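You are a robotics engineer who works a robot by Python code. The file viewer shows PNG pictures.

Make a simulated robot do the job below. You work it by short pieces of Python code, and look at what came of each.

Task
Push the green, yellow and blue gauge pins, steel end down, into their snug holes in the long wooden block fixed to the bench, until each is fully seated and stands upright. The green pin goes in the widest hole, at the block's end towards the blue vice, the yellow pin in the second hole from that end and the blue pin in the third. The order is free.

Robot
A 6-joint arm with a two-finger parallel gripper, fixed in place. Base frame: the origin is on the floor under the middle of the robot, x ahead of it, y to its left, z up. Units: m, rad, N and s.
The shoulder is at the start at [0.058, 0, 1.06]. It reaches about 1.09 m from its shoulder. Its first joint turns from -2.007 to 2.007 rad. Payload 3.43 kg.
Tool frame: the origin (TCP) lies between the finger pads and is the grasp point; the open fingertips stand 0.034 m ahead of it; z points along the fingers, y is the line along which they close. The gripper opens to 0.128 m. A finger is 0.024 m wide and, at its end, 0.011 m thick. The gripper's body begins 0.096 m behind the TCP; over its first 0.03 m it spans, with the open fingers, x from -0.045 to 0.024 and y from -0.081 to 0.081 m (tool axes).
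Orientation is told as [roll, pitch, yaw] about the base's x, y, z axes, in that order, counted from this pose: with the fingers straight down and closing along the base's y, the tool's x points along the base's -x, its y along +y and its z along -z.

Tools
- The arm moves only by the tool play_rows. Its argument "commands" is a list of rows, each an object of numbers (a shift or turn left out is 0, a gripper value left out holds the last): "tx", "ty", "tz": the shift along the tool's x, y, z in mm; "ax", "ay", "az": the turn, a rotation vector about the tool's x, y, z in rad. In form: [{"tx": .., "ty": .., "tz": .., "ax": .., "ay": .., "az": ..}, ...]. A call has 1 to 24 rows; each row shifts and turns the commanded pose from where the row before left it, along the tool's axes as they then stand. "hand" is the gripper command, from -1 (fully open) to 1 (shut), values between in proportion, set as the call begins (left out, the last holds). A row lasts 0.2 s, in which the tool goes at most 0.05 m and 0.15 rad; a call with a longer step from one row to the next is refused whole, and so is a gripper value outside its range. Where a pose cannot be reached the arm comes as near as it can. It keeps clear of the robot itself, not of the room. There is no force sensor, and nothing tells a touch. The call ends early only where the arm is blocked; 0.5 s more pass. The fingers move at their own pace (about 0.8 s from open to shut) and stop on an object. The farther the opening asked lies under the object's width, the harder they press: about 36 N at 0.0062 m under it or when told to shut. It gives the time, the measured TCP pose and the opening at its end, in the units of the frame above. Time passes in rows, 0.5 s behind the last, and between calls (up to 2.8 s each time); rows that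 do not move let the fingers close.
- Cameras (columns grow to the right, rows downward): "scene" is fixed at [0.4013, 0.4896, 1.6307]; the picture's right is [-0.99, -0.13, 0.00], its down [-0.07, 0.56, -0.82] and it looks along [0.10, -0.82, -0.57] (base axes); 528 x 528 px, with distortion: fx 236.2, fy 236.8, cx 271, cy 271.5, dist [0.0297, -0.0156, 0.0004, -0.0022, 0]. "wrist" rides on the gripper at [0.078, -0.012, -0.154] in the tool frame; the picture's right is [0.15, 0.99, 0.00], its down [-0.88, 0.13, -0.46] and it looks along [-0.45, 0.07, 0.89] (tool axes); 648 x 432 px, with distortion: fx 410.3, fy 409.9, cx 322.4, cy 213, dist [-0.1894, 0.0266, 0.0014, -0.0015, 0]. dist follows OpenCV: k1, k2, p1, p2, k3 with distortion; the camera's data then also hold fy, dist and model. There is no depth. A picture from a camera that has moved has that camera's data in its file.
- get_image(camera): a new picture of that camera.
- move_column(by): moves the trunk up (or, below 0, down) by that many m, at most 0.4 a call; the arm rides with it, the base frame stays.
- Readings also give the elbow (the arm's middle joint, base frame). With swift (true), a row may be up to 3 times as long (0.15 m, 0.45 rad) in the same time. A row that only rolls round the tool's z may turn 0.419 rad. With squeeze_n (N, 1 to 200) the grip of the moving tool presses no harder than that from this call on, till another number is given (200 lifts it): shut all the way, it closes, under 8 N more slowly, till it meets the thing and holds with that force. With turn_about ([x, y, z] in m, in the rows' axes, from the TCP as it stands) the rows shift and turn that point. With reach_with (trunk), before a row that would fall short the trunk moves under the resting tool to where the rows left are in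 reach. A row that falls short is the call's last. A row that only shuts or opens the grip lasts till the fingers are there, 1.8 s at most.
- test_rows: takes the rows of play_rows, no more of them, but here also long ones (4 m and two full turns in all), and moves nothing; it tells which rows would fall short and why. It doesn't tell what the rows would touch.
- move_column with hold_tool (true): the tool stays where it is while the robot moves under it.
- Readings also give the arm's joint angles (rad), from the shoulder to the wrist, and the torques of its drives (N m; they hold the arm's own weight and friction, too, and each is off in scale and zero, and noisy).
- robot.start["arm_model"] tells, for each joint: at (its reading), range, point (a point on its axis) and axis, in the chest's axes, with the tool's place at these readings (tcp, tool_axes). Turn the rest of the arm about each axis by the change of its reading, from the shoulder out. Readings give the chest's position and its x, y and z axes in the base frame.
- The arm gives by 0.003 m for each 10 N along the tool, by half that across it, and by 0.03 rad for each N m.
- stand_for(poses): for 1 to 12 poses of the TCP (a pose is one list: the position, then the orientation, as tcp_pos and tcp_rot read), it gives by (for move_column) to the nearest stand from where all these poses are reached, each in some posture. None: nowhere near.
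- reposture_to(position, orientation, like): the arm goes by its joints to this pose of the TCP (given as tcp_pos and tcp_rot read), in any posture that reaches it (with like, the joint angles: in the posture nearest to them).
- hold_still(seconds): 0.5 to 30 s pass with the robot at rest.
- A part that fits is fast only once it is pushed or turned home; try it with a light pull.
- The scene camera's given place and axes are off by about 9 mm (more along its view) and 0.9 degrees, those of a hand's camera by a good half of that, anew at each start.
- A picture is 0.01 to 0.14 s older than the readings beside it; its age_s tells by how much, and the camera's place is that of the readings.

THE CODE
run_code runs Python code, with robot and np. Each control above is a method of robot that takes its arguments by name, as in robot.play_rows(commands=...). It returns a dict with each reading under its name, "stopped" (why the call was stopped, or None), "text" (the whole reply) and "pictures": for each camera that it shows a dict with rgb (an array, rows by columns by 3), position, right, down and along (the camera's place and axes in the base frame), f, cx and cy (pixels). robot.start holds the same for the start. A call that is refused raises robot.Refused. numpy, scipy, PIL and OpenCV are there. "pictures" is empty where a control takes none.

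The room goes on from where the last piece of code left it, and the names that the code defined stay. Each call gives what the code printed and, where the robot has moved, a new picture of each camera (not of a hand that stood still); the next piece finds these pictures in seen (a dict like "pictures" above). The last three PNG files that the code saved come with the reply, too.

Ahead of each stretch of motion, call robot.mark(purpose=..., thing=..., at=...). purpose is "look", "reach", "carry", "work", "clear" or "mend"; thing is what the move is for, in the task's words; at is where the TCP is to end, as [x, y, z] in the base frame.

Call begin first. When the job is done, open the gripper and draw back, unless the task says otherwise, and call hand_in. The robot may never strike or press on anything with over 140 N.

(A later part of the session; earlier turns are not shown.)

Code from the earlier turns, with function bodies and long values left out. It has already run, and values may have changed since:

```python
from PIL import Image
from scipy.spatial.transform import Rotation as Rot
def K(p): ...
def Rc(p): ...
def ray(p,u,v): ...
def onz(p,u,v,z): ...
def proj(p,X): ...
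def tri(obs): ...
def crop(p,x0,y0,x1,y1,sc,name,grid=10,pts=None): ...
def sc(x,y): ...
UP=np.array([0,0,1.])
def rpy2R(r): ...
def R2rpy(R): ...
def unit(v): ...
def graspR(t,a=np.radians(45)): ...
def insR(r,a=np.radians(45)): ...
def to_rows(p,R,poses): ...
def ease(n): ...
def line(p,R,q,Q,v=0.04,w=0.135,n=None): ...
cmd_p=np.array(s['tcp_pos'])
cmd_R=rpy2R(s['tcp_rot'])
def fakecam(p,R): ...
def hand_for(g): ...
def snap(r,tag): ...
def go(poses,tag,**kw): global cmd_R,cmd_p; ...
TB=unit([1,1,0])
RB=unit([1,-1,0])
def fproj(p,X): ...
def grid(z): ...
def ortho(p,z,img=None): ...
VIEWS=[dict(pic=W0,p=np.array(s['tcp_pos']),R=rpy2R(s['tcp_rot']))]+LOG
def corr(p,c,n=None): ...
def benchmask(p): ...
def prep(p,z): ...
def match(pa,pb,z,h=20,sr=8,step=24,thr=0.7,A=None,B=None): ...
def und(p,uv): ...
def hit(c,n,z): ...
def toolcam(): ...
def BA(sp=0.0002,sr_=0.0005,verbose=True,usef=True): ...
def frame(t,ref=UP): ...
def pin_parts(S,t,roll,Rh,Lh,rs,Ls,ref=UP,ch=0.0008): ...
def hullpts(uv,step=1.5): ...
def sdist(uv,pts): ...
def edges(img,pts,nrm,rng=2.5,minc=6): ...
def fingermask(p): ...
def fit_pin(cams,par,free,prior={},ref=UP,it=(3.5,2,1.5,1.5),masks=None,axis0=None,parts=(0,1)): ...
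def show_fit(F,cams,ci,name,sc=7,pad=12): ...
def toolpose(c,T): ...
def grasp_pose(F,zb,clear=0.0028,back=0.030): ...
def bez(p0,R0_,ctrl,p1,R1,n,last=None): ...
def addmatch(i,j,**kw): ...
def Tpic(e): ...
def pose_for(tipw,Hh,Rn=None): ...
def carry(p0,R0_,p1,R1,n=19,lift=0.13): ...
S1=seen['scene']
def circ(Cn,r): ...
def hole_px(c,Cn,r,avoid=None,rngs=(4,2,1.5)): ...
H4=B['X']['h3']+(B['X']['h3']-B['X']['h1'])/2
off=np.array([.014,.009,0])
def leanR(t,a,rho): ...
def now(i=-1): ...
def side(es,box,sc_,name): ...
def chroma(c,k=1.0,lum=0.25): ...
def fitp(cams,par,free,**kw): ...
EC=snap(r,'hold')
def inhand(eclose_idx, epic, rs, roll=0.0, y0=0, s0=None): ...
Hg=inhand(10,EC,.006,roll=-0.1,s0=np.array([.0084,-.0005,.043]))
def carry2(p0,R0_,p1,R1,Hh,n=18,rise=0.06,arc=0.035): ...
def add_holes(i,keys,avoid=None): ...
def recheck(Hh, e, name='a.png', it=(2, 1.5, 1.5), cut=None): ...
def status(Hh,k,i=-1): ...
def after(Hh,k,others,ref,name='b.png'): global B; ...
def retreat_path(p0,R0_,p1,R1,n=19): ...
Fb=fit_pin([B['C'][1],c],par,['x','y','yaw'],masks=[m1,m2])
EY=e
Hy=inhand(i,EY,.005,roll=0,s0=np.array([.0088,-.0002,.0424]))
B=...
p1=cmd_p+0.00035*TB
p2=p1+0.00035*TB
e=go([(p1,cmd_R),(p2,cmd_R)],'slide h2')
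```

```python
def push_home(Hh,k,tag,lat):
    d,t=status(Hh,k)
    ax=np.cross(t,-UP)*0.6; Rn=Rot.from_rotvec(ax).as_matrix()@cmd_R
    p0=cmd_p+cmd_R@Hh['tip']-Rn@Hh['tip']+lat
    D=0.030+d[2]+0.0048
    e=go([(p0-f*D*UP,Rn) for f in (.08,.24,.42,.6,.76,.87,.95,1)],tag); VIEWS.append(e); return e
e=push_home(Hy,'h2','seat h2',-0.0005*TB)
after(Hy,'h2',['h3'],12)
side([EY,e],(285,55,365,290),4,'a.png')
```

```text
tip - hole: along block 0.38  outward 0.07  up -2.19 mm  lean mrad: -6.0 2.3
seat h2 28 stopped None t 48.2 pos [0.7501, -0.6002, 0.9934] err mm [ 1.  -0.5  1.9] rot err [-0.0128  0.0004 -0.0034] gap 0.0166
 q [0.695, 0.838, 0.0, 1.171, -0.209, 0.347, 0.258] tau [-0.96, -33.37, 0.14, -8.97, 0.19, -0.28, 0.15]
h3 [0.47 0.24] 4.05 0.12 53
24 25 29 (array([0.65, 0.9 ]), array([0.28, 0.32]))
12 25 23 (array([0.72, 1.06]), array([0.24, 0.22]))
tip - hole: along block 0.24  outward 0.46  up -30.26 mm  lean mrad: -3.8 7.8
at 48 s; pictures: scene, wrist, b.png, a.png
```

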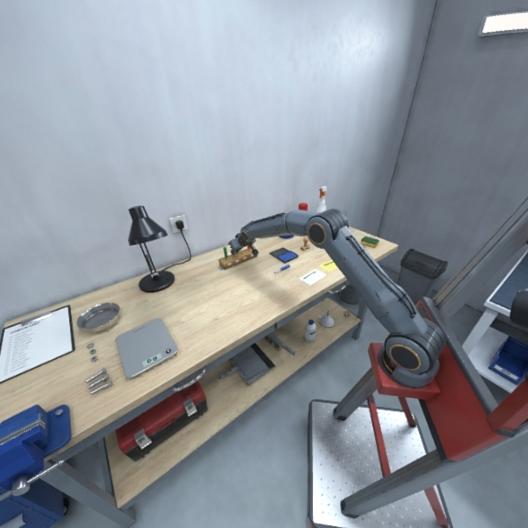

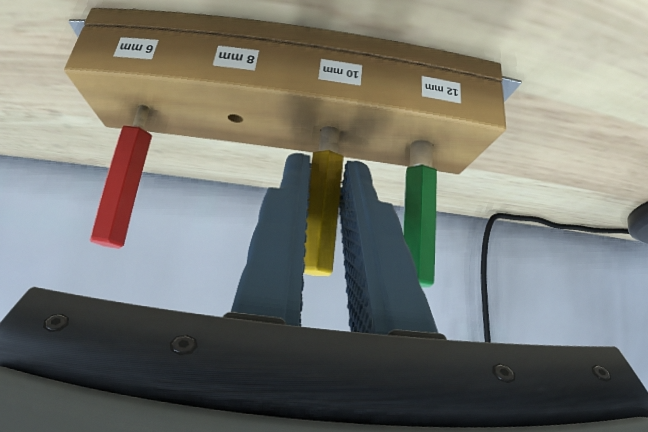

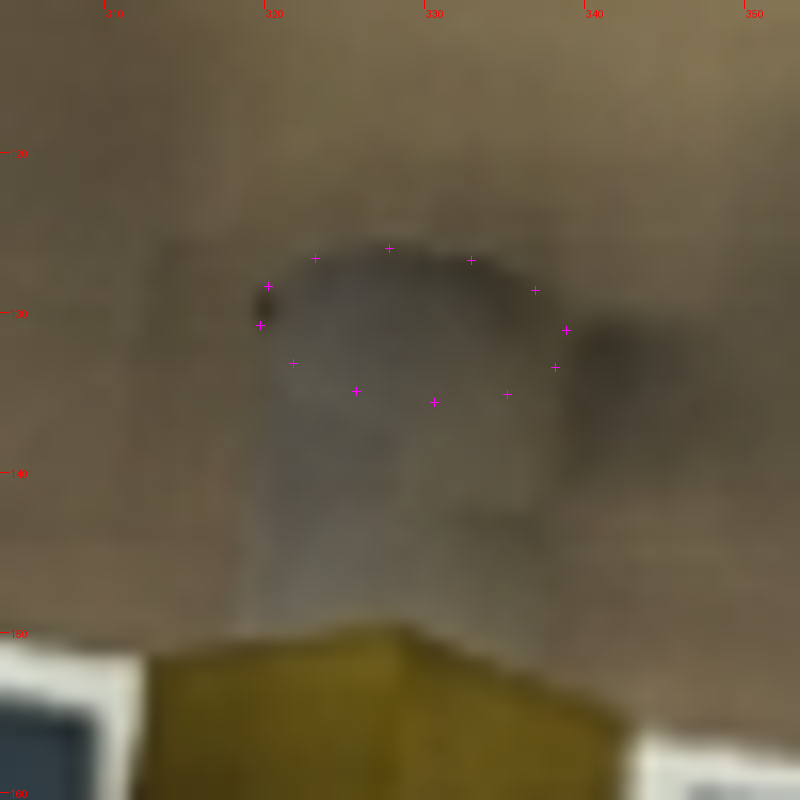

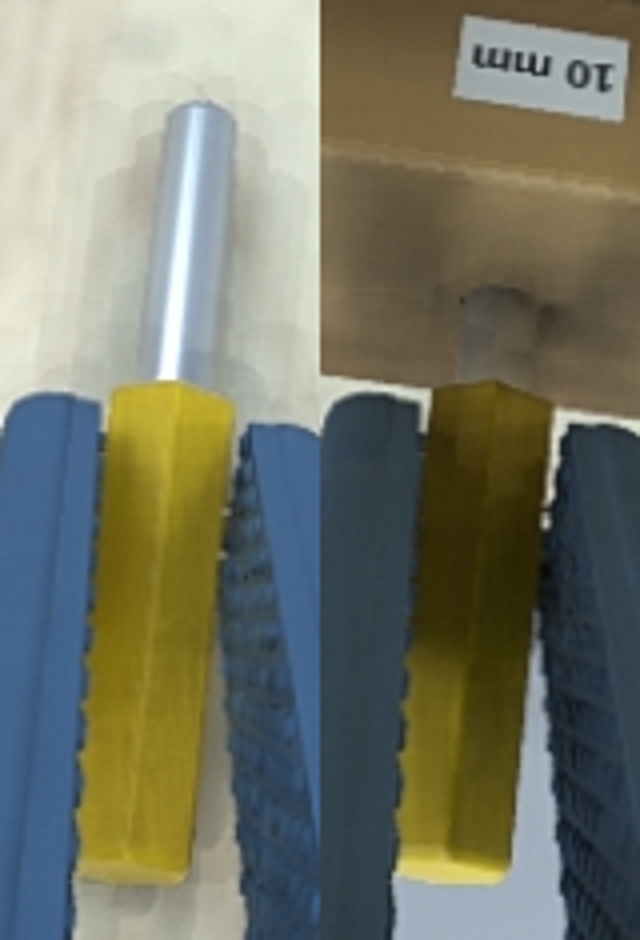

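```python
Fb['t']=unit(Fb['t']+TB)
gp,Rg=grasp_pose(Fb,B['z'],clear=0.0026,back=0.022); print(gp)
p0=cmd_p+0.003*UP
path=retreat_path(p0,cmd_R,gp,Rg,n=19); rows=to_rows(p0,cmd_R,path)
for (q,Q),r in list(zip(path,rows)):
    cs=np.array([q+Q@[sx*.012,sy*.03,.034] for sx in(-1,1) for sy in (-1,1)]); print(q.round(3),'t',(cs@TB).min().round(3),(cs@TB).max().round(3),'rmax',(cs@RB).max().round(3),'zmin',cs[:,2].min().round(3),round(np.linalg.norm([r['ax'],r['ay'],r['az']]),3))
tr=robot.test_rows(commands=rows)['text']; print(tr)
print('ink corner', (onz(S1,284,263,.9)+off)@RB,(onz(S1,284,263,.9)+off)@TB,'blue',Fb['S']@RB,Fb['S']@TB)
```

```text
[ 0.46994012 -0.58663116  0.9346958 ]
[ 0.742 -0.593  1.   ] t 0.075 0.135 rmax 0.976 zmin 0.967 0.0
[ 0.727 -0.585  1.007] t 0.07 0.132 rmax 0.961 zmin 0.973 0.076
[ 0.71  -0.578  1.014] t 0.062 0.125 rmax 0.945 zmin 0.976 0.138
[ 0.691 -0.573  1.019] t 0.052 0.117 rmax 0.929 zmin 0.979 0.138
[ 0.671 -0.57   1.023] t 0.041 0.106 rmax 0.913 zmin 0.981 0.138
[ 0.651 -0.568  1.025] t 0.03 0.094 rmax 0.898 zmin 0.982 0.138
[ 0.631 -0.568  1.027] t 0.018 0.08 rmax 0.884 zmin 0.983 0.138
[ 0.611 -0.568  1.027] t 0.006 0.066 rmax 0.87 zmin 0.983 0.138
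[ 0.59  -0.569  1.025] t -0.005 0.052 rmax 0.856 zmin 0.983 0.138
[ 0.571 -0.571  1.022] t -0.017 0.037 rmax 0.843 zmin 0.979 0.138
[ 0.551 -0.573  1.018] t -0.028 0.021 rmax 0.83 zmin 0.975 0.138
[ 0.532 -0.575  1.012] t -0.038 0.005 rmax 0.818 zmin 0.969 0.138
[ 0.514 -0.578  1.003] t -0.048 -0.01 rmax 0.806 zmin 0.961 0.138
[ 0.497 -0.581  0.992] t -0.057 -0.024 rmax 0.796 zmin 0.952 0.138
[ 0.483 -0.584  0.977] t -0.063 -0.037 rmax 0.787 zmin 0.94 0.138
[ 0.475 -0.586  0.961] t -0.066 -0.045 rmax 0.781 zmin 0.926 0.125
[ 0.471 -0.586  0.948] t -0.067 -0.049 rmax 0.778 zmin 0.915 0.076
[ 0.47  -0.587  0.939] t -0.067 -0.05 rmax 0.777 zmin 0.906 0.021
[ 0.47  -0.587  0.935] t -0.067 -0.05 rmax 0.777 zmin 0.902 0.0
every row is in reach
ink corner 0.7965312270774058 -0.11055260580026173 blue 0.7472305763752707 -0.044953225126428895
at 48 s; pictures: scene, wrist
```

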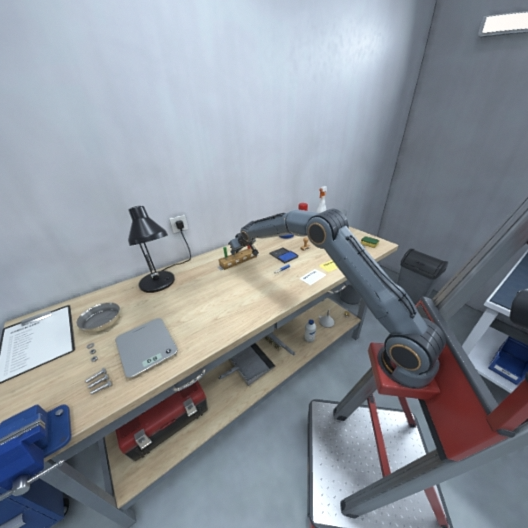

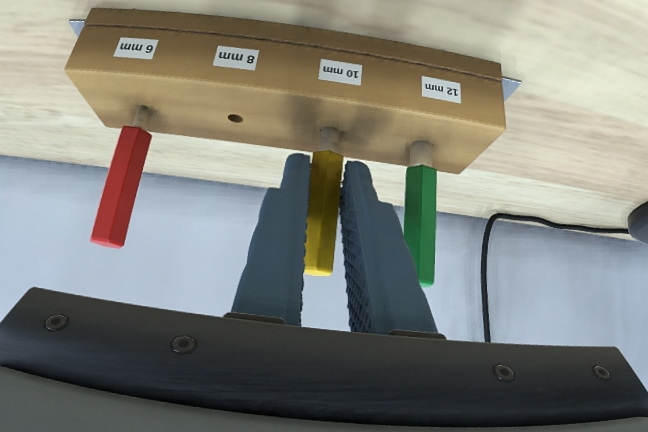

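```python
body=np.array([[x,y,z] for x in np.linspace(-.05,.03,5) for y in np.linspace(-.09,.09,13) for z in (-.096,-.126,-.16)])
def clearance(path,keys):
    H={'h1':B['X']['h1'],'h2':B['X']['h2'],'h3':B['X']['h3'],'h4':H4}; best=9
    for q,Q in path:
        P=q+body@Q.T
        for k in keys:
            dd=np.hypot(np.linalg.norm(P[:,:2]-H[k][:2],axis=1),np.maximum(P[:,2]-1.017,0))-.009; best=min(best,dd.min())
    return best
cl=clearance(path,['h1','h2','h4']); print(cl)
if cl>0.02:
    robot.mark(purpose='clear',thing='yellow gauge pin',at=(cmd_p-0.04*RB+0.015*UP).tolist())
    e=go([(cmd_p+0.003*UP,cmd_R)],'release y',hand=hand_for(0.033)); ER2=e
    if e['gap']>0.028:
        robot.mark(purpose='reach',thing='blue gauge pin',at=gp.tolist())
        e=go(retreat_path(cmd_p,cmd_R,gp,Rg,n=19),'at b'); VIEWS.append(e)
    Image.fromarray(ER2['pic']['rgb']).save('a.png')
```

```text
0.1003485037302348
release y 29 stopped None t 48.8 pos [0.749, -0.6005, 0.9927] err mm [-0.1 -0.8 -1.8] rot err [-0.0034  0.0009 -0.002 ] gap 0.0336
 q [0.696, 0.841, 0.0, 1.166, -0.19, 0.354, 0.243] tau [0.35, -37.65, -0.2, -12.26, 0.04, -0.98, 0.08]
at b 30 stopped None t 53.1 pos [0.4709, -0.5879, 0.9338] err mm [ 1.  -1.3 -0.9] rot err [-0.0037 -0.0003  0.0036] gap 0.0336
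 q [1.187, 0.981, 0.0, 1.044, 0.71, 1.504, 0.976] tau [-0.35, -39.1, -0.11, -10.25, 0.83, 0.36, 0.08]
at 53 s; pictures: scene, wrist, a.png
```

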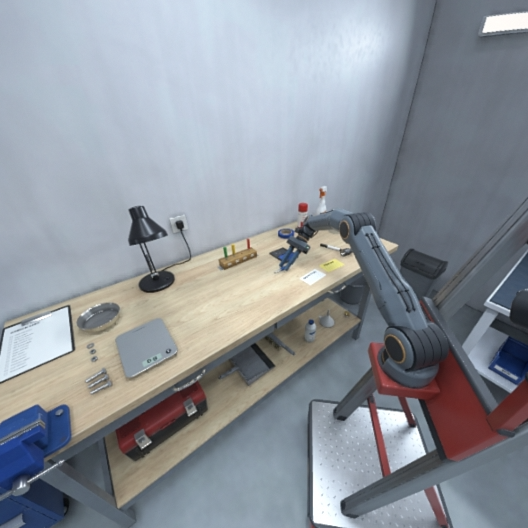

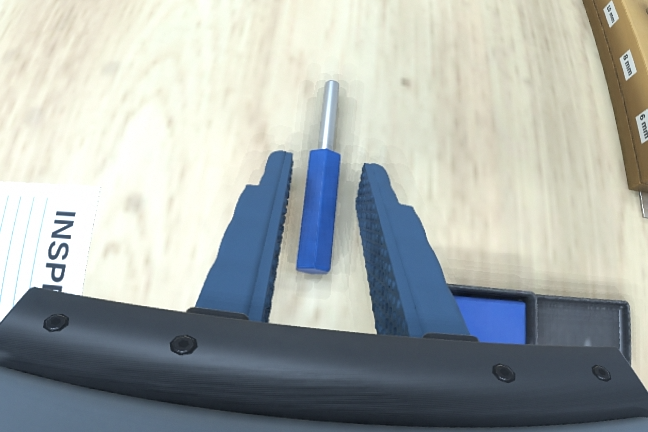

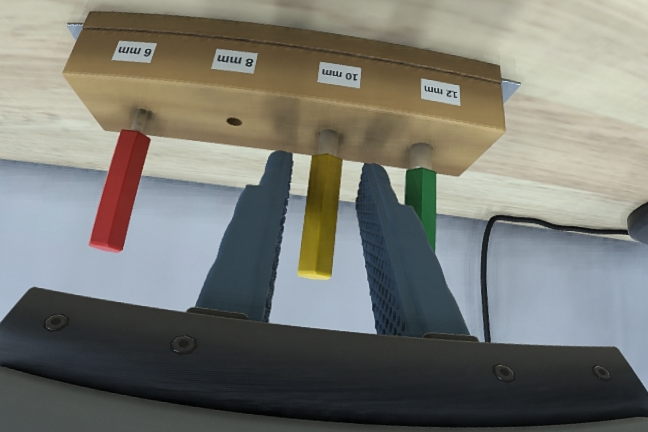

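```python
i=len(VIEWS)-1; addmatch(1,i); addmatch(2,i); addmatch(18,i); addmatch(3,i); B=BA(sp=0.0005,sr_=0.001,verbose=False)
c=B['C'][i]; p_,R_=now(); zp=B['z']+.009
mb=np.ones((432,648),bool); mb[60:290,293:352]=False
Fb=fit_pin([c],dict(Fb['par'],z=zp),['x','y','yaw','roll','Rh','Lh','rs','Ls'],masks=[mb]); show_fit(Fb,[c],0,'a.png',5)
print(B['z'],'S in tool',R_.T@(Fb['S']-p_),'t',R_.T@Fb['t'],'corner z',(p_+R_@[-.012,0,.034])[2]-B['z'])
```

```text
1 26 20 (array([-0.26, -1.07]), array([0.22, 0.29]))
2 26 7 (array([-0.49, -1.61]), array([0.12, 0.02]))
18 26 19 (array([-0.29, -1.35]), array([0.24, 0.21]))
3 26 1 (array([-0.64, -1.61]), array([0., 0.]))
{'x': (0.49724, 8e-05), 'y': (-0.55989, 7e-05), 'yaw': (0.77262, 0.00061), 'roll': (0.14489, 0.03519), 'Rh': (0.0084, 0.0001), 'Lh': (0.05977, 0.00013), 'rs': (0.00263, 3e-05), 'Ls': (0.04604, 0.00019)} rms px 0.53
0.8995520448904563 S in tool [ 0.00905559 -0.00086221  0.04457197] t [0.70870507 0.01005888 0.70543316] corner z 0.0016435453021794721
at 53 s; pictures: a.png
```

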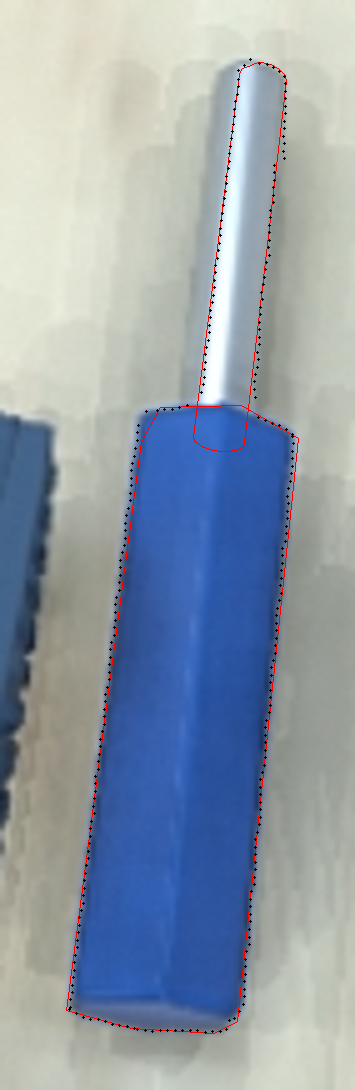

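```python
e=go([(cmd_p-0.0007*cmd_R[:,1]-0.0003*UP,cmd_R)],'close b',hand=1.0); EBl=e; VIEWS.append(e)
i=len(VIEWS)-1; addmatch(i-1,i); addmatch(1,i,h=16,step=16); addmatch(18,i,h=16,step=16); addmatch(2,i,h=16,step=16); B=BA(sp=0.0005,sr_=0.001,verbose=False)
p_,R_=now(); c=B['C'][i]; zp=B['z']+.009
mb=np.ones((432,648),bool); mb[60:152,300:352]=False; mb[235:290,306:341]=False
S_=p_+R_@[.009,0,.0443]
par=dict(x=S_[0],y=S_[1],z=zp,yaw=np.pi/4,tilt=0,roll=0,Rh=.00887,Lh=.0595,rs=.004,Ls=.045,bias=0)
F1=fitp([c],par,['x','y','yaw','roll','Lh','Ls','rs'],masks=[mb],it=(2,1.5,1.5),prior={'Lh':(.0595,.001),'Ls':(.045,.001)}); show_fit(F1,[c],0,'a.png',5)
print(R_.T@(F1['tip']-p_),R_.T@F1['t'],'corner z',(p_+R_@[-.012,0,.034])[2]-B['z'])
side([EC,EY,EBl],(285,65,365,290),4,'b.png')
```

```text
close b 31 stopped None t 53.8 pos [0.471, -0.5864, 0.9341] err mm [ 1.6 -0.3 -0.3] rot err [-0.0037 -0.0003  0.0036] gap 0.0164
 q [1.187, 0.981, 0.0, 1.047, 0.71, 1.503, 0.974] tau [0.23, -39.11, 0.0, -10.54, 0.87, 0.44, 0.12]
26 27 109 (array([2.32, 2.31]), array([0.63, 1.35]))
1 27 67 (array([2.35, 0.65]), array([0.76, 1.32]))
18 27 56 (array([2.79, 2.  ]), array([0.39, 1.05]))
2 27 28 (array([3.29, 3.25]), array([0.4 , 0.87]))
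{'x': (0.49724, 0.00012), 'y': (-0.56071, 9e-05), 'yaw': (0.77352, 0.00141), 'roll': (0.07229, 0.03554), 'Lh': (0.05921, 0.00015), 'Ls': (0.04576, 0.00017), 'rs': (0.00376, 3e-05)} rms px 0.4
[0.0411395  0.00060791 0.0757434 ] [0.70859102 0.01005967 0.70554771] corner z 0.001086458044464278
at 54 s; pictures: scene, wrist, a.png, b.png
```

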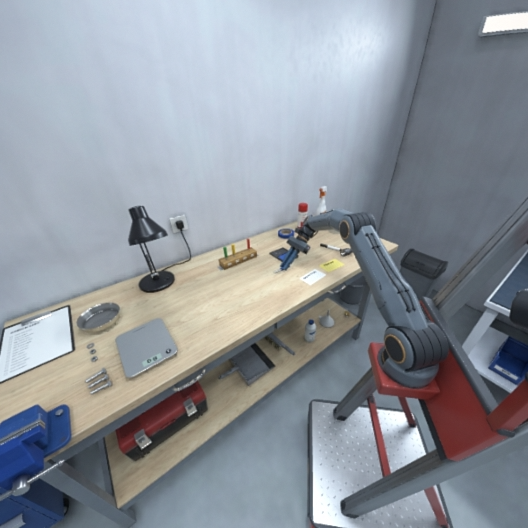

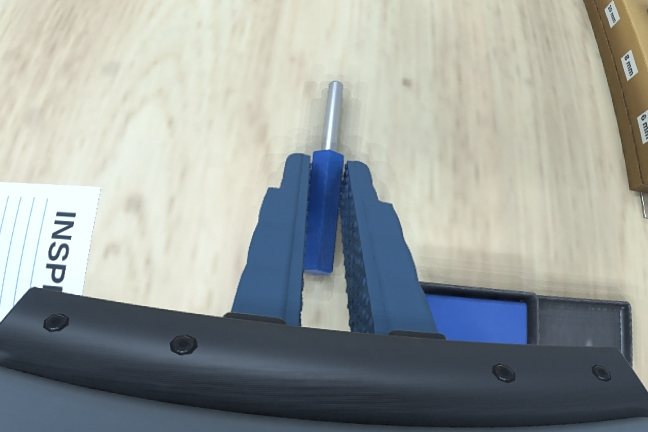

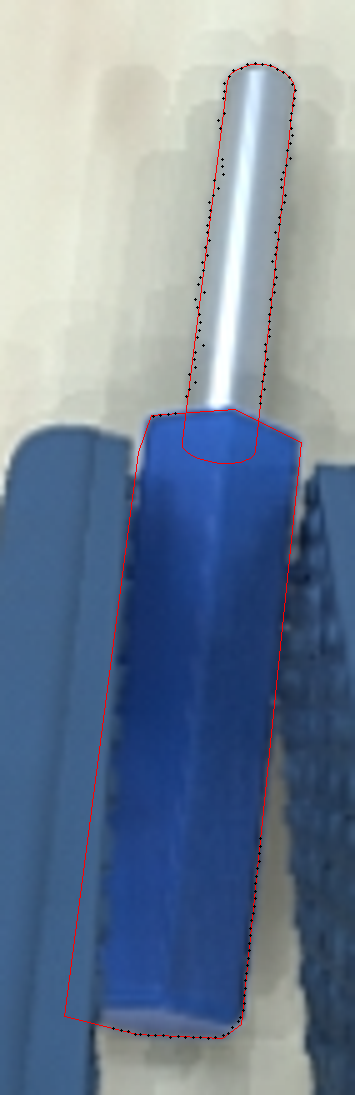

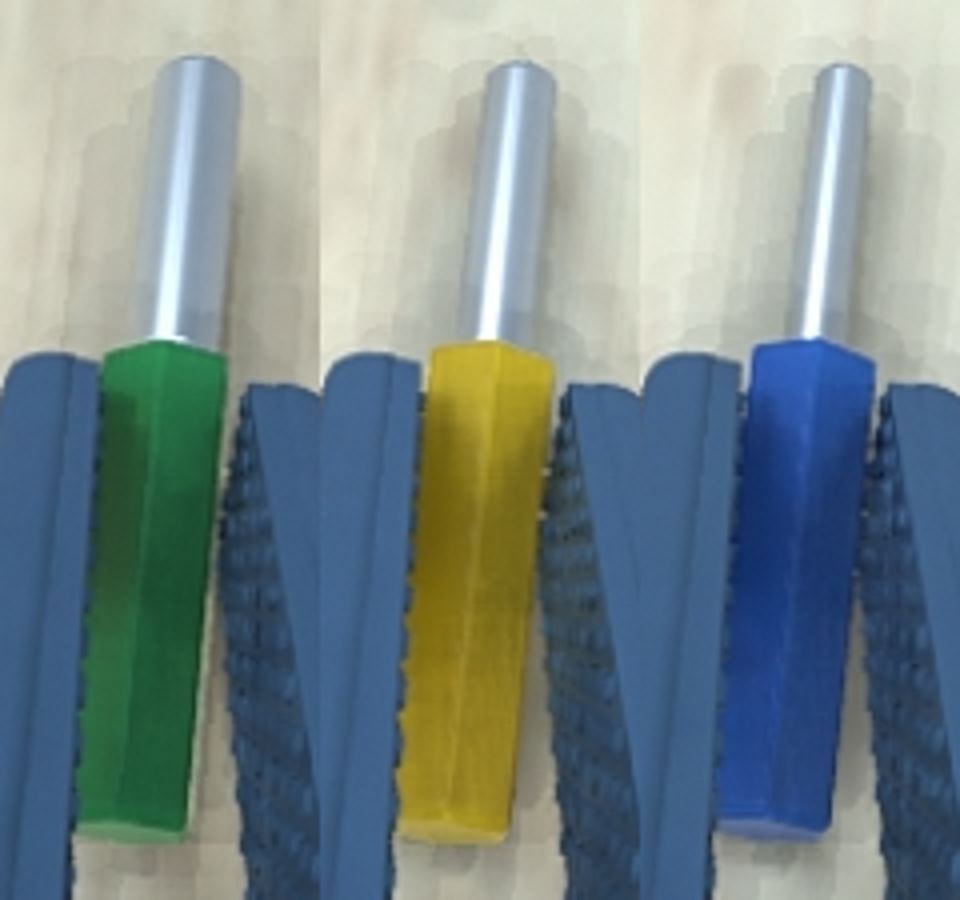

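```python
Hb=dict(tip=R_.T@(F1['tip']-p_),t=R_.T@F1['t'],rs=.004,F1=F1)
pA,RA=pose_for(B['X']['h3']+0.010*UP,Hb)
path=carry2(cmd_p,cmd_R,pA,RA,Hb,n=18,rise=0.08,arc=0.06); rows=to_rows(cmd_p,cmd_R,path)
ok=True
for (q,Q),r in zip(path,rows):
    tp=q+Q@Hb['tip']; cs=np.array([q+Q@[sx*.012,sy*.026,z_] for sx in(-1,1) for sy in (-1,1) for z_ in (.034,0,-.04)])
    dmin=min(np.hypot(np.linalg.norm(cs[:,:2]-h[:2],axis=1),np.maximum(cs[:,2]-1.017,0)).min()-.009 for h in (B['X']['h2'],H4))
    print('tip t,r,z',(tp@TB).round(3),(tp@RB).round(3),tp[2].round(3),'finger clear',dmin.round(3),round(np.linalg.norm([r['ax'],r['ay'],r['az']]),3)); ok&=dmin>.01
cl=clearance(path,['h1','h2','h4']); print(cl)
tr=robot.test_rows(commands=rows)['text']; print(tr)
if ok and cl>.02 and 'every row' in tr:
    robot.mark(purpose='carry',thing='blue gauge pin',at=pA.tolist())
    e=go(path,'over h3'); VIEWS.append(e); IB=len(VIEWS)-1
    side([EBl,e],(285,50,365,290),4,'b.png')
```

```text
tip t,r,z 0.001 0.749 0.922 finger clear 0.202 0.057
tip t,r,z 0.002 0.756 0.936 finger clear 0.192 0.108
tip t,r,z 0.005 0.768 0.948 finger clear 0.177 0.127
tip t,r,z 0.008 0.782 0.958 finger clear 0.158 0.127
tip t,r,z 0.012 0.797 0.965 finger clear 0.139 0.127
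tip t,r,z 0.016 0.813 0.972 finger clear 0.119 0.127
tip t,r,z 0.02 0.829 0.976 finger clear 0.1 0.127
tip t,r,z 0.024 0.845 0.98 finger clear 0.082 0.127
tip t,r,z 0.028 0.862 0.983 finger clear 0.066 0.127
tip t,r,z 0.032 0.879 0.985 finger clear 0.053 0.127
tip t,r,z 0.036 0.895 0.986 finger clear 0.044 0.127
tip t,r,z 0.04 0.912 0.986 finger clear 0.04 0.127
tip t,r,z 0.044 0.929 0.984 finger clear 0.033 0.127
tip t,r,z 0.048 0.946 0.981 finger clear 0.019 0.127
tip t,r,z 0.052 0.962 0.976 finger clear 0.012 0.127
tip t,r,z 0.054 0.973 0.967 finger clear 0.013 0.127
tip t,r,z 0.056 0.979 0.958 finger clear 0.015 0.108
tip t,r,z 0.056 0.98 0.952 finger clear 0.016 0.057
0.11656662138215594
every row is in reach
over h3 32 stopped None t 57.9 pos [0.7171, -0.6356, 1.0336] err mm [ 2.   0.1 -0.8] rot err [ 0.0007  0.0014 -0.0012] gap 0.0164
 q [0.761, 0.803, 0.0, 1.131, -0.059, 0.424, 0.063] tau [-0.07, -37.52, -0.02, -12.07, -0.06, -1.19, 0.14]
at 58 s; pictures: scene, wrist, b.png
```

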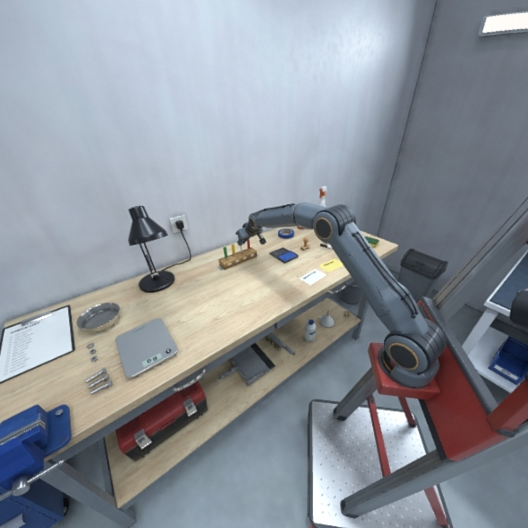

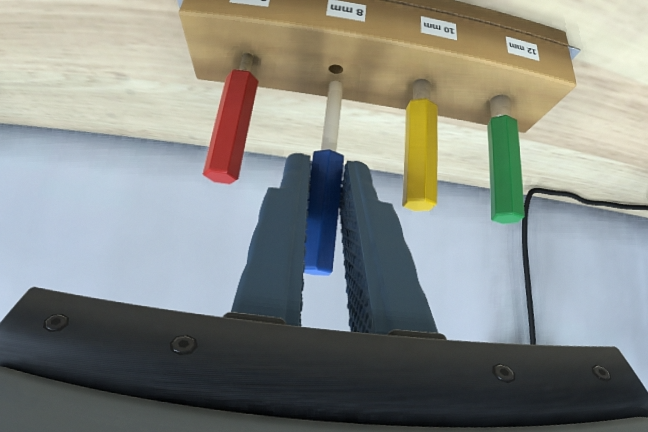

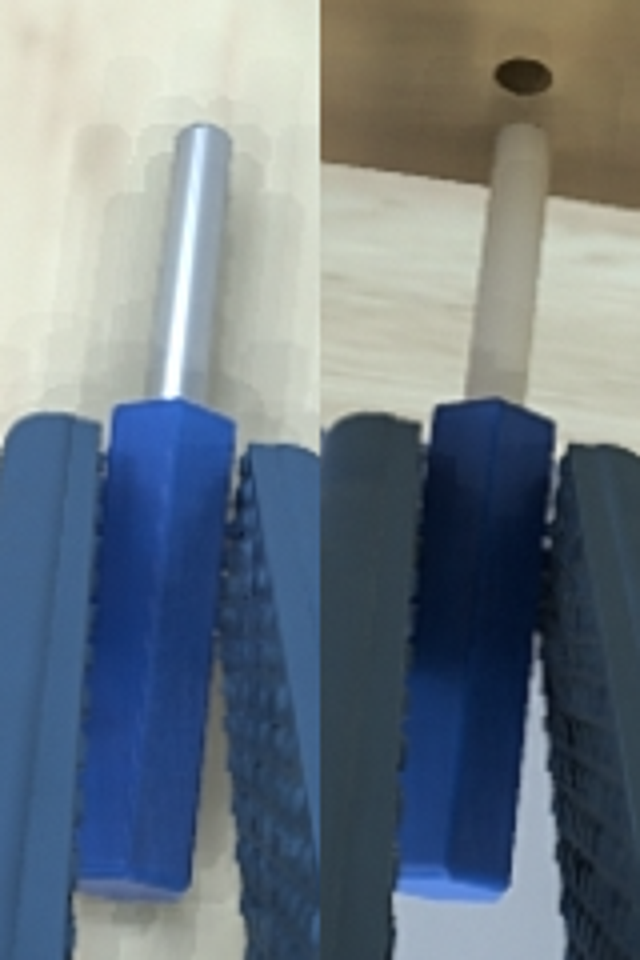

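```python
i=IB; add_holes(i,['h3']); addmatch(20,i); addmatch(12,i); addmatch(5,i); addmatch(6,i,h=16,step=16)
B=BA(sp=0.0005,sr_=0.001,verbose=False)
F=recheck(Hb,e); status(Hb,'h3'); status(dict(Hb,tip=F['tip'],t=F['t']),'h3')
for j in (12,13,14,15,16,20,21,22,23,24,25,IB):
    p_,R_=now(j); v=VIEWS[j]; Hh=Hg if j<18 else Hy if j<26 else Hb
    d=(p_+R_@Hh['tip'])-(v['cp']+v['cR']@Hh['tip']); print(j,v['tag'],'tip err along %.2f out %.2f up %.2f'%(d@TB*1e3,d@RB*1e3,d[2]*1e3))
```

```text
h3 [-3.41 -0.15] 4.05 0.11 53
20 28 17 (array([-2.3 ,  0.83]), array([0.14, 0.25]))
12 28 11 (array([-2.13,  1.01]), array([0.17, 0.16]))
5 28 11 (array([-2.03,  0.99]), array([0.21, 0.16]))
6 28 41 (array([-2.06,  0.94]), array([0.25, 0.14]))
{'x': (0.00902, 9e-05), 'y': (0.00018, 6e-05), 'yaw': (0.00803, 0.00256), 'rs': (0.00394, 3e-05)} rms px 0.37
tip shift mm [-0.24 -0.07  0.  ] t [0.7086 0.008  0.7056]
tip - hole: along block 1.12  outward 0.53  up 9.65 mm  lean mrad: -0.0 -2.4
tip - hole: along block 1.05  outward 0.69  up 9.81 mm  lean mrad: -2.1 -2.4
12 over h1 tip err along 0.37 out -0.23 up -0.95
13 mouth h1 tip err along 0.10 out 0.95 up -1.35
14 enter h1 tip err along 0.89 out 0.15 up 1.08
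15 slide h1 tip err along 0.79 out 0.15 up -1.52
16 push h1 tip err along 0.63 out 0.30 up -1.04
20 over h2 tip err along 1.11 out 0.78 up -0.91
21 enter h2 tip err along 0.34 out 0.89 up 0.61
22 slide h2 tip err along -0.20 out 1.24 up 0.61
23 slide h2 tip err along -0.42 out 1.08 up 0.06
24 slide h2 tip err along -0.30 out 1.15 up -2.13
25 seat h2 tip err along 0.08 out 1.48 up 2.46
28 over h3 tip err along 1.03 out 0.74 up -0.49
at 58 s; pictures: a.png
```

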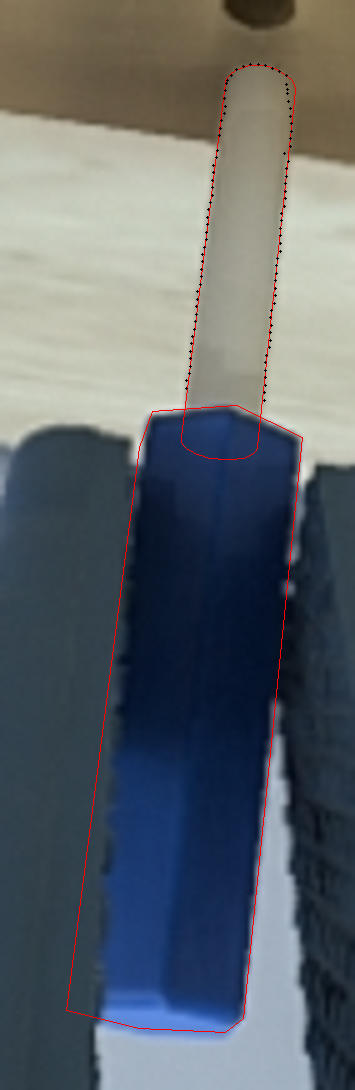

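```python
Hb.update(tip=(Hb['tip']+F['tip'])/2,t=unit(Hb['t']+F['t']))
p1=cmd_p-0.00045*TB-0.00075*RB
robot.mark(purpose='work',thing='blue gauge pin',at=(p1-0.040*UP).tolist())
e=go([(p1-0.004*UP,cmd_R),(p1-0.008*UP,cmd_R),(p1-0.0108*UP,cmd_R)],'enter h3'); VIEWS.append(e)
def after3():
    global B
    i=len(VIEWS)-1; addmatch(i-1,i,h=16,step=16); addmatch(20,i,h=16,step=16); addmatch(6,i,h=16,step=16)
    B=BA(sp=0.0005,sr_=0.001,verbose=False); r=status(Hb,'h3')
    c=B['C'][-1]; u,v=fproj(c,B['X']['h3']).round().astype(int)
    crop(c,u-25,v-20,u+25,v+30,16,'b.png',pts=fproj(c,circ(B['X']['h3'],.0041))[::6]); return r
after3()
```

```text
enter h3 33 stopped None t 58.8 pos [0.7153, -0.6358, 1.0256] err mm [ 1.1 -0.3  2. ] rot err [-0.0005  0.0012  0.0011] gap 0.0164
 q [0.763, 0.806, 0.0, 1.15, -0.061, 0.396, 0.065] tau [0.29, -34.82, -0.06, -10.21, 0.13, -0.36, 0.07]
28 29 91 (array([-2.46,  2.7 ]), array([1.19, 0.65]))
20 29 62 (array([-1.47,  2.99]), array([1.11, 0.64]))
6 29 32 (array([-0.28,  3.86]), array([0.26, 0.31]))
tip - hole: along block 0.52  outward -0.25  up 0.02 mm  lean mrad: -1.8 1.4
at 59 s; pictures: scene, wrist, b.png
```

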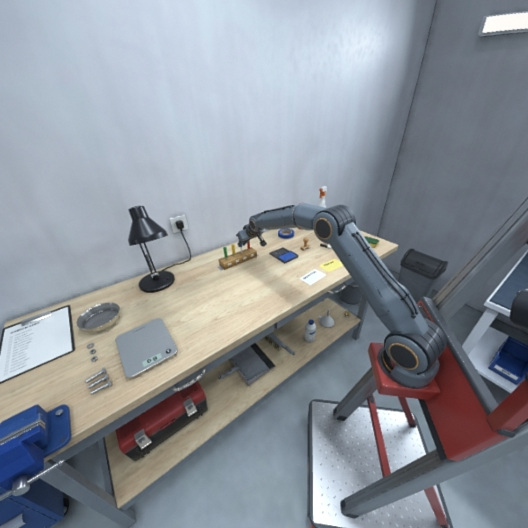

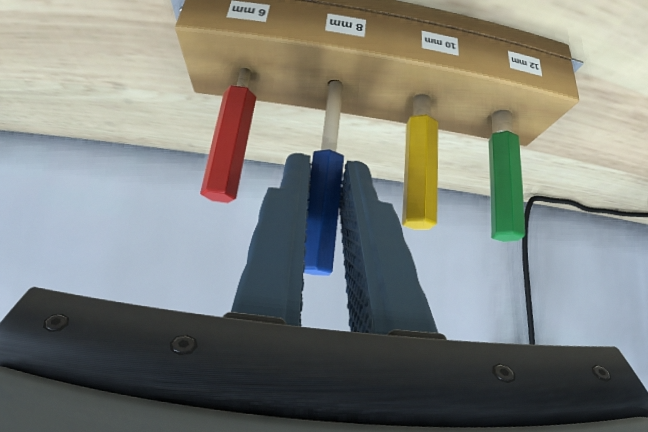

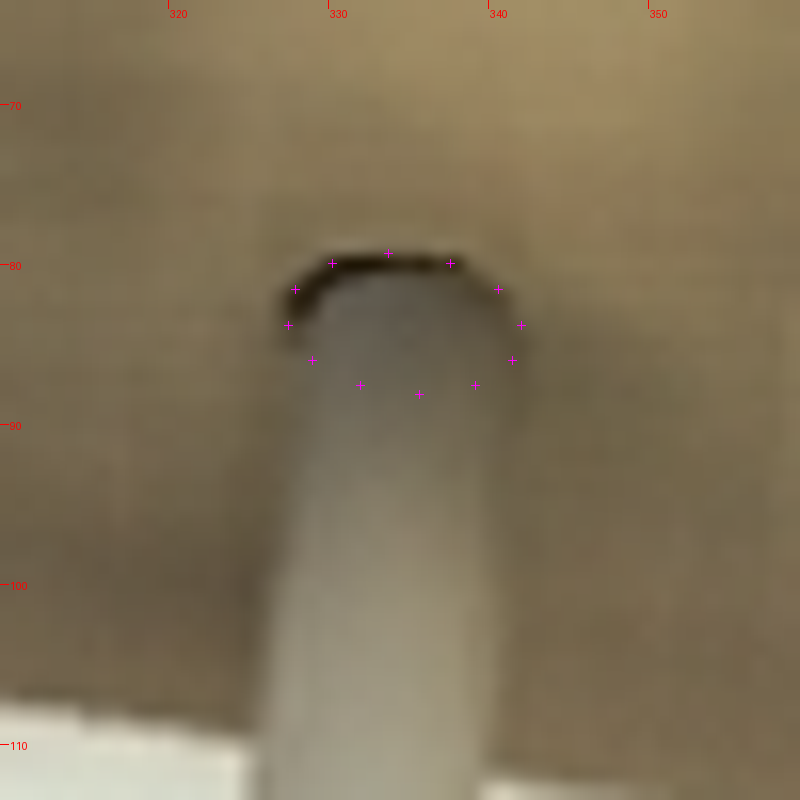

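```python
p1=cmd_p-0.00055*TB+0.0001*RB+0.0003*UP; p2=p1-0.00055*TB+0.00005*RB
e=go([(p1,cmd_R),(p2,cmd_R)],'slide h3'); VIEWS.append(e)
after3()
```

```text
slide h3 34 stopped None t 59.3 pos [0.7148, -0.6361, 1.0256] err mm [1.3 0.3 1.7] rot err [-0.0009 -0.0012  0.0025] gap 0.0164
 q [0.764, 0.806, 0.0, 1.15, -0.052, 0.398, 0.056] tau [1.7, -34.56, 0.06, -10.56, -0.15, -0.77, 0.11]
29 30 102 (array([-0.72, -1.91]), array([0.7 , 0.37]))
20 30 64 (array([-1.87, -2.19]), array([0.81, 0.38]))
6 30 34 (array([-2.17, -2.6 ]), array([0.23, 0.21]))
tip - hole: along block 0.02  outward -0.54  up 0.06 mm  lean mrad: 0.9 1.0
at 59 s; pictures: scene, wrist, b.png
```

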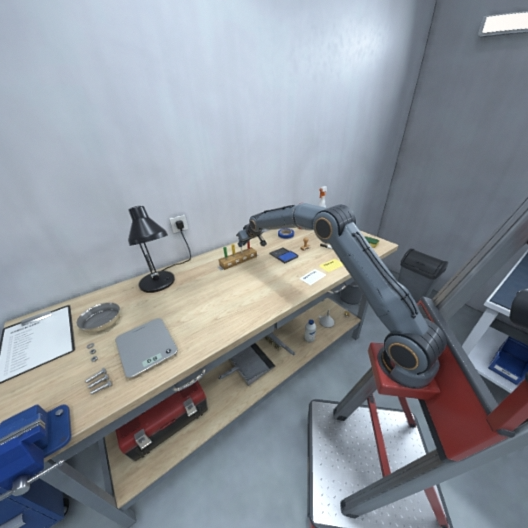

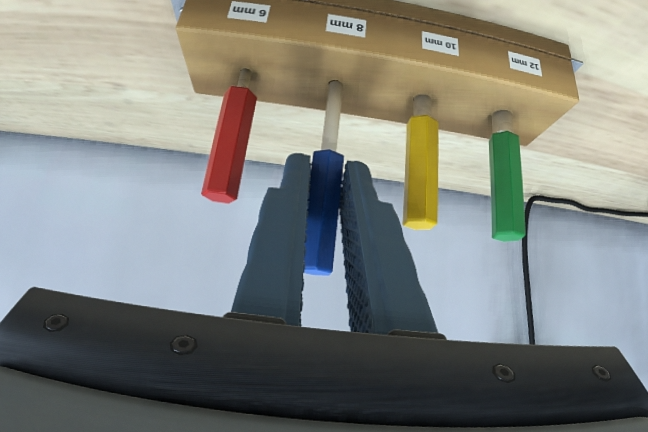

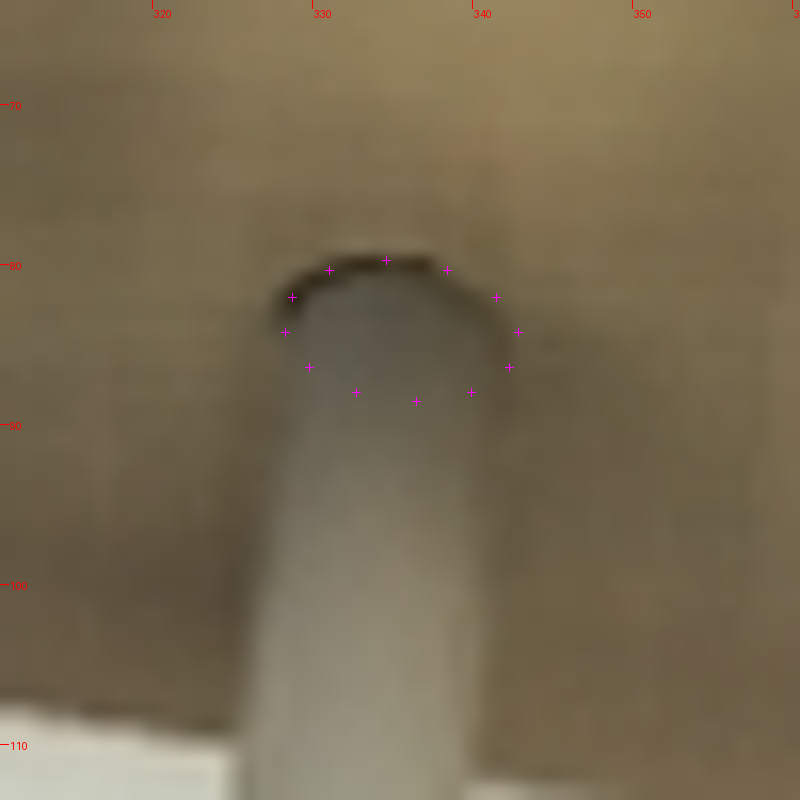

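```python
p1=cmd_p+0.00055*RB+0.0002*UP; p2=p1+0.00055*RB
e=go([(p1,cmd_R),(p2,cmd_R)],'slide h3'); VIEWS.append(e)
after3()
```

```text
slide h3 35 stopped None t 59.9 pos [0.7144, -0.6373, 1.0251] err mm [ 0.1 -0.1  1. ] rot err [ 0.0007  0.0014 -0.0002] gap 0.0164
 q [0.764, 0.81, 0.0, 1.143, -0.052, 0.403, 0.056] tau [0.97, -34.85, -0.09, -10.34, 0.01, -0.81, 0.06]
30 31 100 (array([-0.13, -1.35]), array([0.65, 0.2 ]))
20 31 62 (array([-0.52, -1.34]), array([0.68, 0.19]))
6 31 31 (array([-1.48, -1.24]), array([0.37, 0.18]))
tip - hole: along block -0.55  outward 0.10  up 0.13 mm  lean mrad: -0.6 -1.8
at 60 s; pictures: scene, wrist, b.png
```

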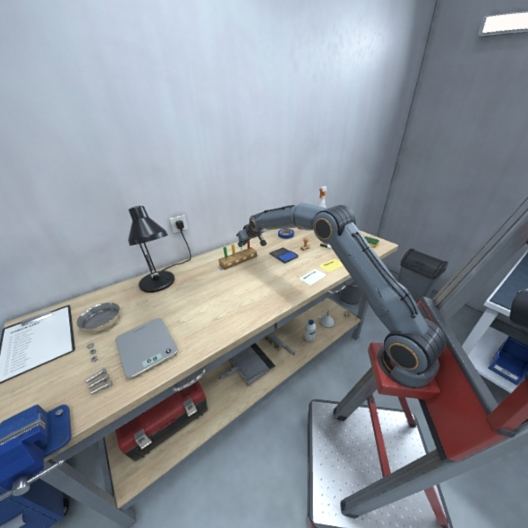

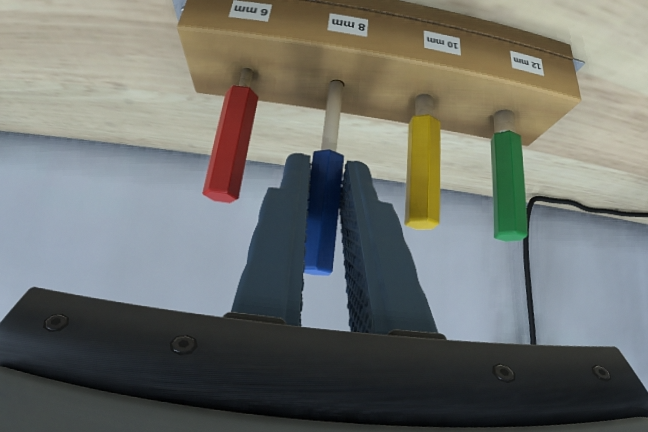

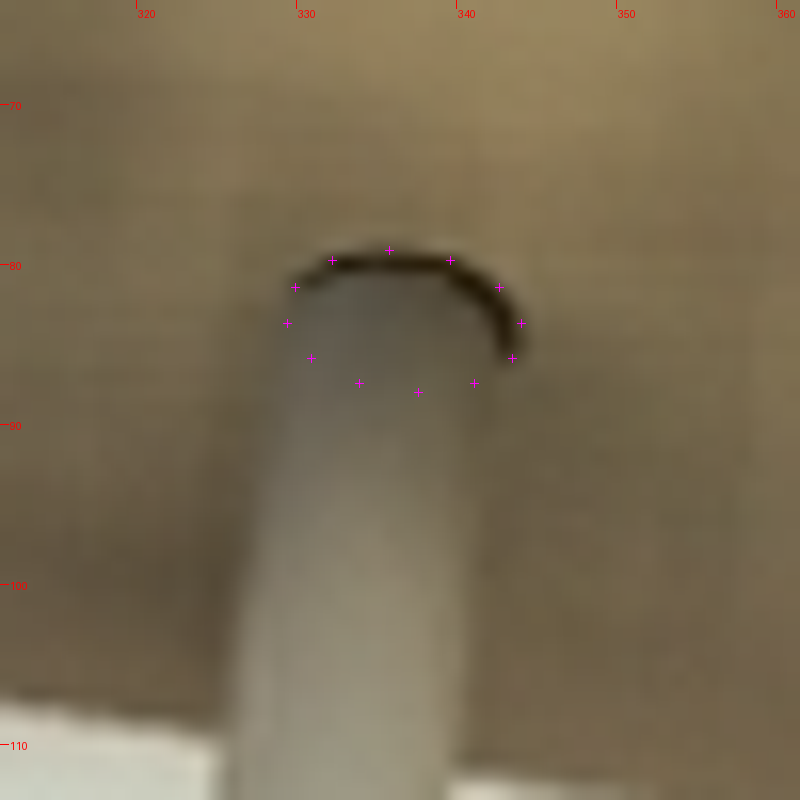

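```python
p1=cmd_p+0.0005*TB-0.00035*RB; p2=p1+0.0005*TB-0.00005*RB; p3=p2+0.0005*TB
e=go([(p1,cmd_R),(p2,cmd_R),(p3,cmd_R)],'slide h3'); VIEWS.append(e)
after3()
```

```text
slide h3 36 stopped None t 60.6 pos [0.7144, -0.6373, 1.0251] err mm [-0.7 -1.5  1. ] rot err [-0.0012  0.0005  0.0011] gap 0.0164
 q [0.763, 0.81, 0.0, 1.143, -0.058, 0.403, 0.061] tau [-0.42, -34.37, 0.0, -10.77, 0.2, -0.88, 0.09]
31 32 95 (array([-0.2 , -1.52]), array([0.82, 0.22]))
20 32 61 (array([-0.63, -1.55]), array([0.85, 0.21]))
6 32 30 (array([-1.87, -1.52]), array([0.4 , 0.25]))
tip - hole: along block -0.49  outward 0.12  up 0.21 mm  lean mrad: -1.7 -0.6
at 61 s; pictures: scene, wrist, b.png
```

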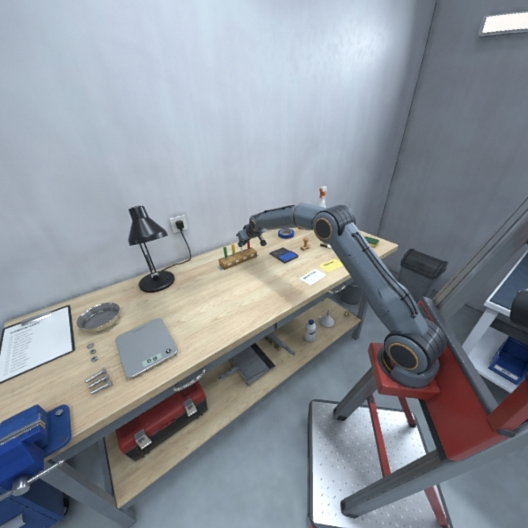

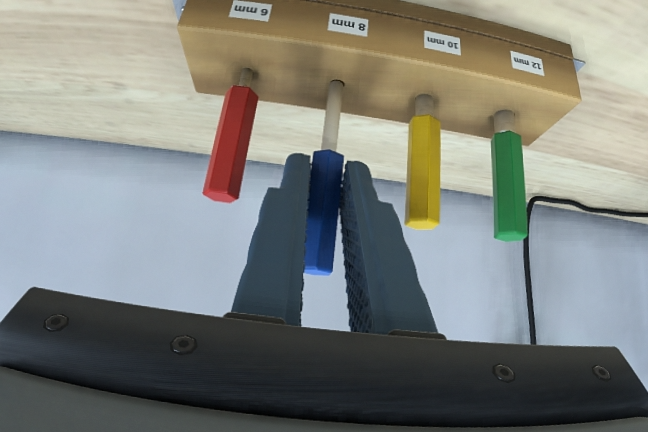

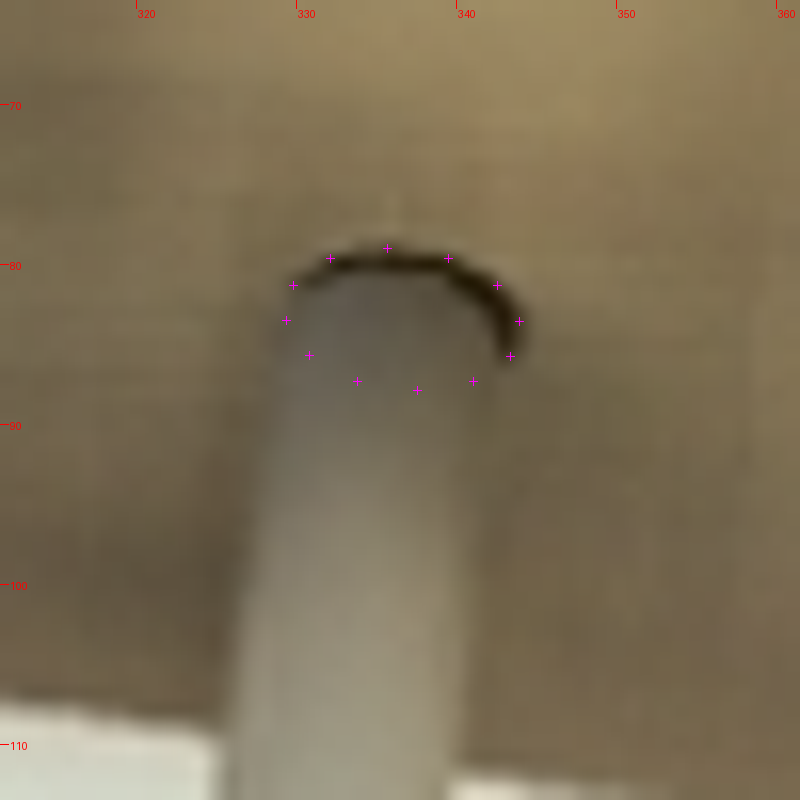

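```python
p1=cmd_p+0.0004*TB+0.0002*UP; p2=p1+0.00035*TB; p3=p2+0.00035*TB
e=go([(p1,cmd_R),(p2,cmd_R),(p3,cmd_R)],'slide h3'); VIEWS.append(e)
after3()
```

```text
slide h3 37 stopped None t 61.6 pos [0.7161, -0.6361, 1.0223] err mm [ 0.2 -1.1 -2. ] rot err [-0.0027  0.0061 -0.0029] gap 0.0164
 q [0.759, 0.81, 0.0, 1.147, -0.079, 0.401, 0.08] tau [-1.1, -38.11, -0.13, -12.84, 0.15, -1.52, 0.19]
32 33 96 (array([ 0.01, -1.09]), array([0.28, 0.41]))
20 33 61 (array([ 0.08, -1.23]), array([0.25, 0.43]))
6 33 30 (array([ 0.17, -1.91]), array([0.4, 0.2]))
tip - hole: along block 0.45  outward -0.12  up -1.87 mm  lean mrad: -8.0 -1.8
at 62 s; pictures: scene, wrist, b.png
```

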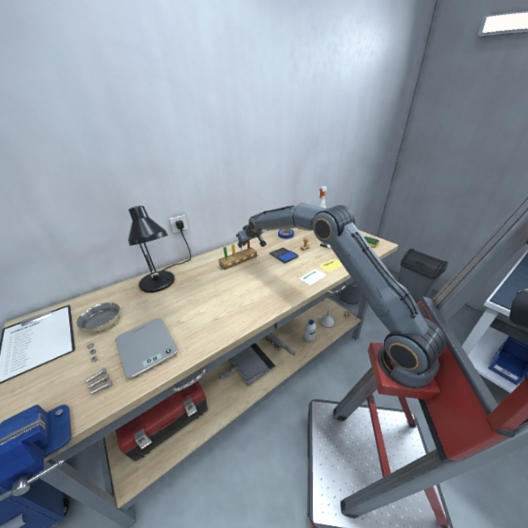

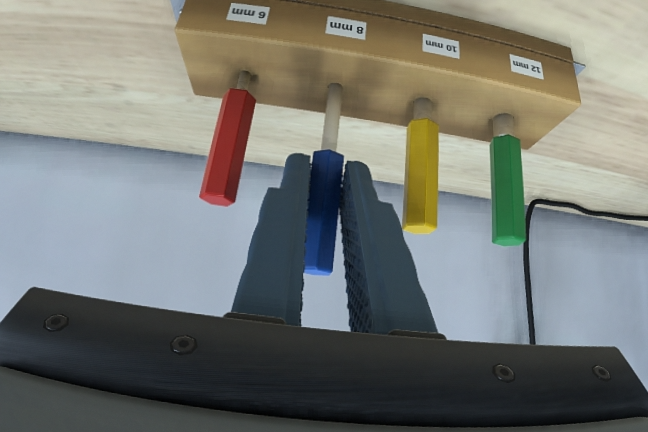

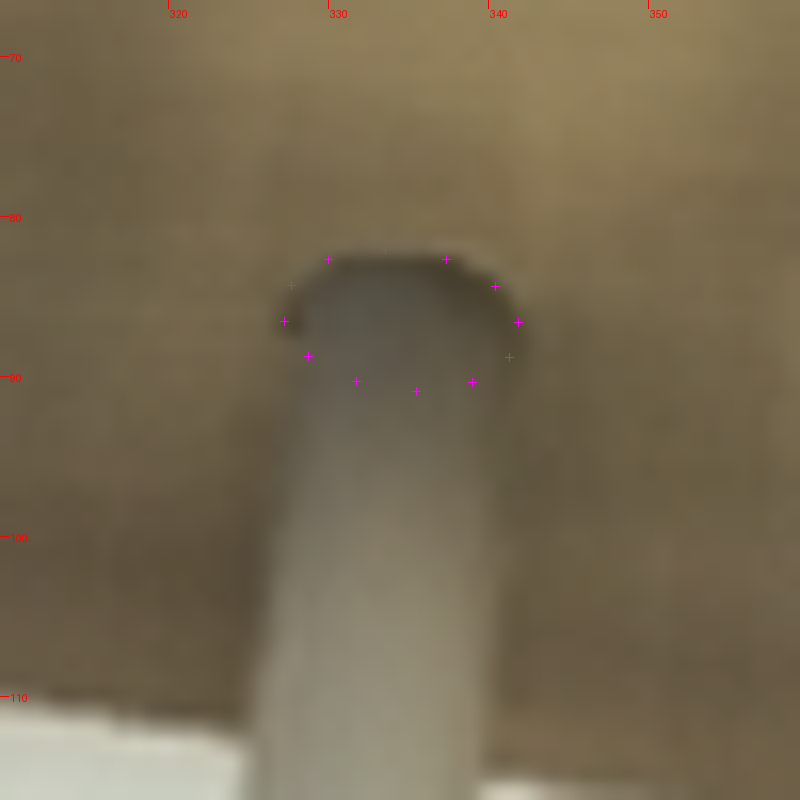

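```python
e=push_home(Hb,'h3','seat h3',-0.0010*TB)
after3()
side([EBl,e],(285,55,365,290),4,'a.png')
```

```text
tip - hole: along block 0.45  outward -0.12  up -1.87 mm  lean mrad: -8.0 -1.8
seat h3 38 stopped None t 63.3 pos [0.7148, -0.6365, 0.994] err mm [-0.  -0.5  2.7] rot err [-0.0068  0.0006 -0.0022] gap 0.0164
 q [0.763, 0.834, 0.0, 1.176, -0.073, 0.34, 0.08] tau [0.06, -33.02, -0.03, -9.23, -0.06, -0.53, 0.15]
33 34 74 (array([-0.36,  1.06]), array([0.27, 0.24]))
20 34 52 (array([-0.38,  1.  ]), array([0.21, 0.24]))
6 34 21 (array([-0.66,  0.59]), array([0.18, 0.11]))
tip - hole: along block -0.01  outward 0.24  up -29.85 mm  lean mrad: -1.2 3.7
at 63 s; pictures: scene, wrist, b.png, a.png
```

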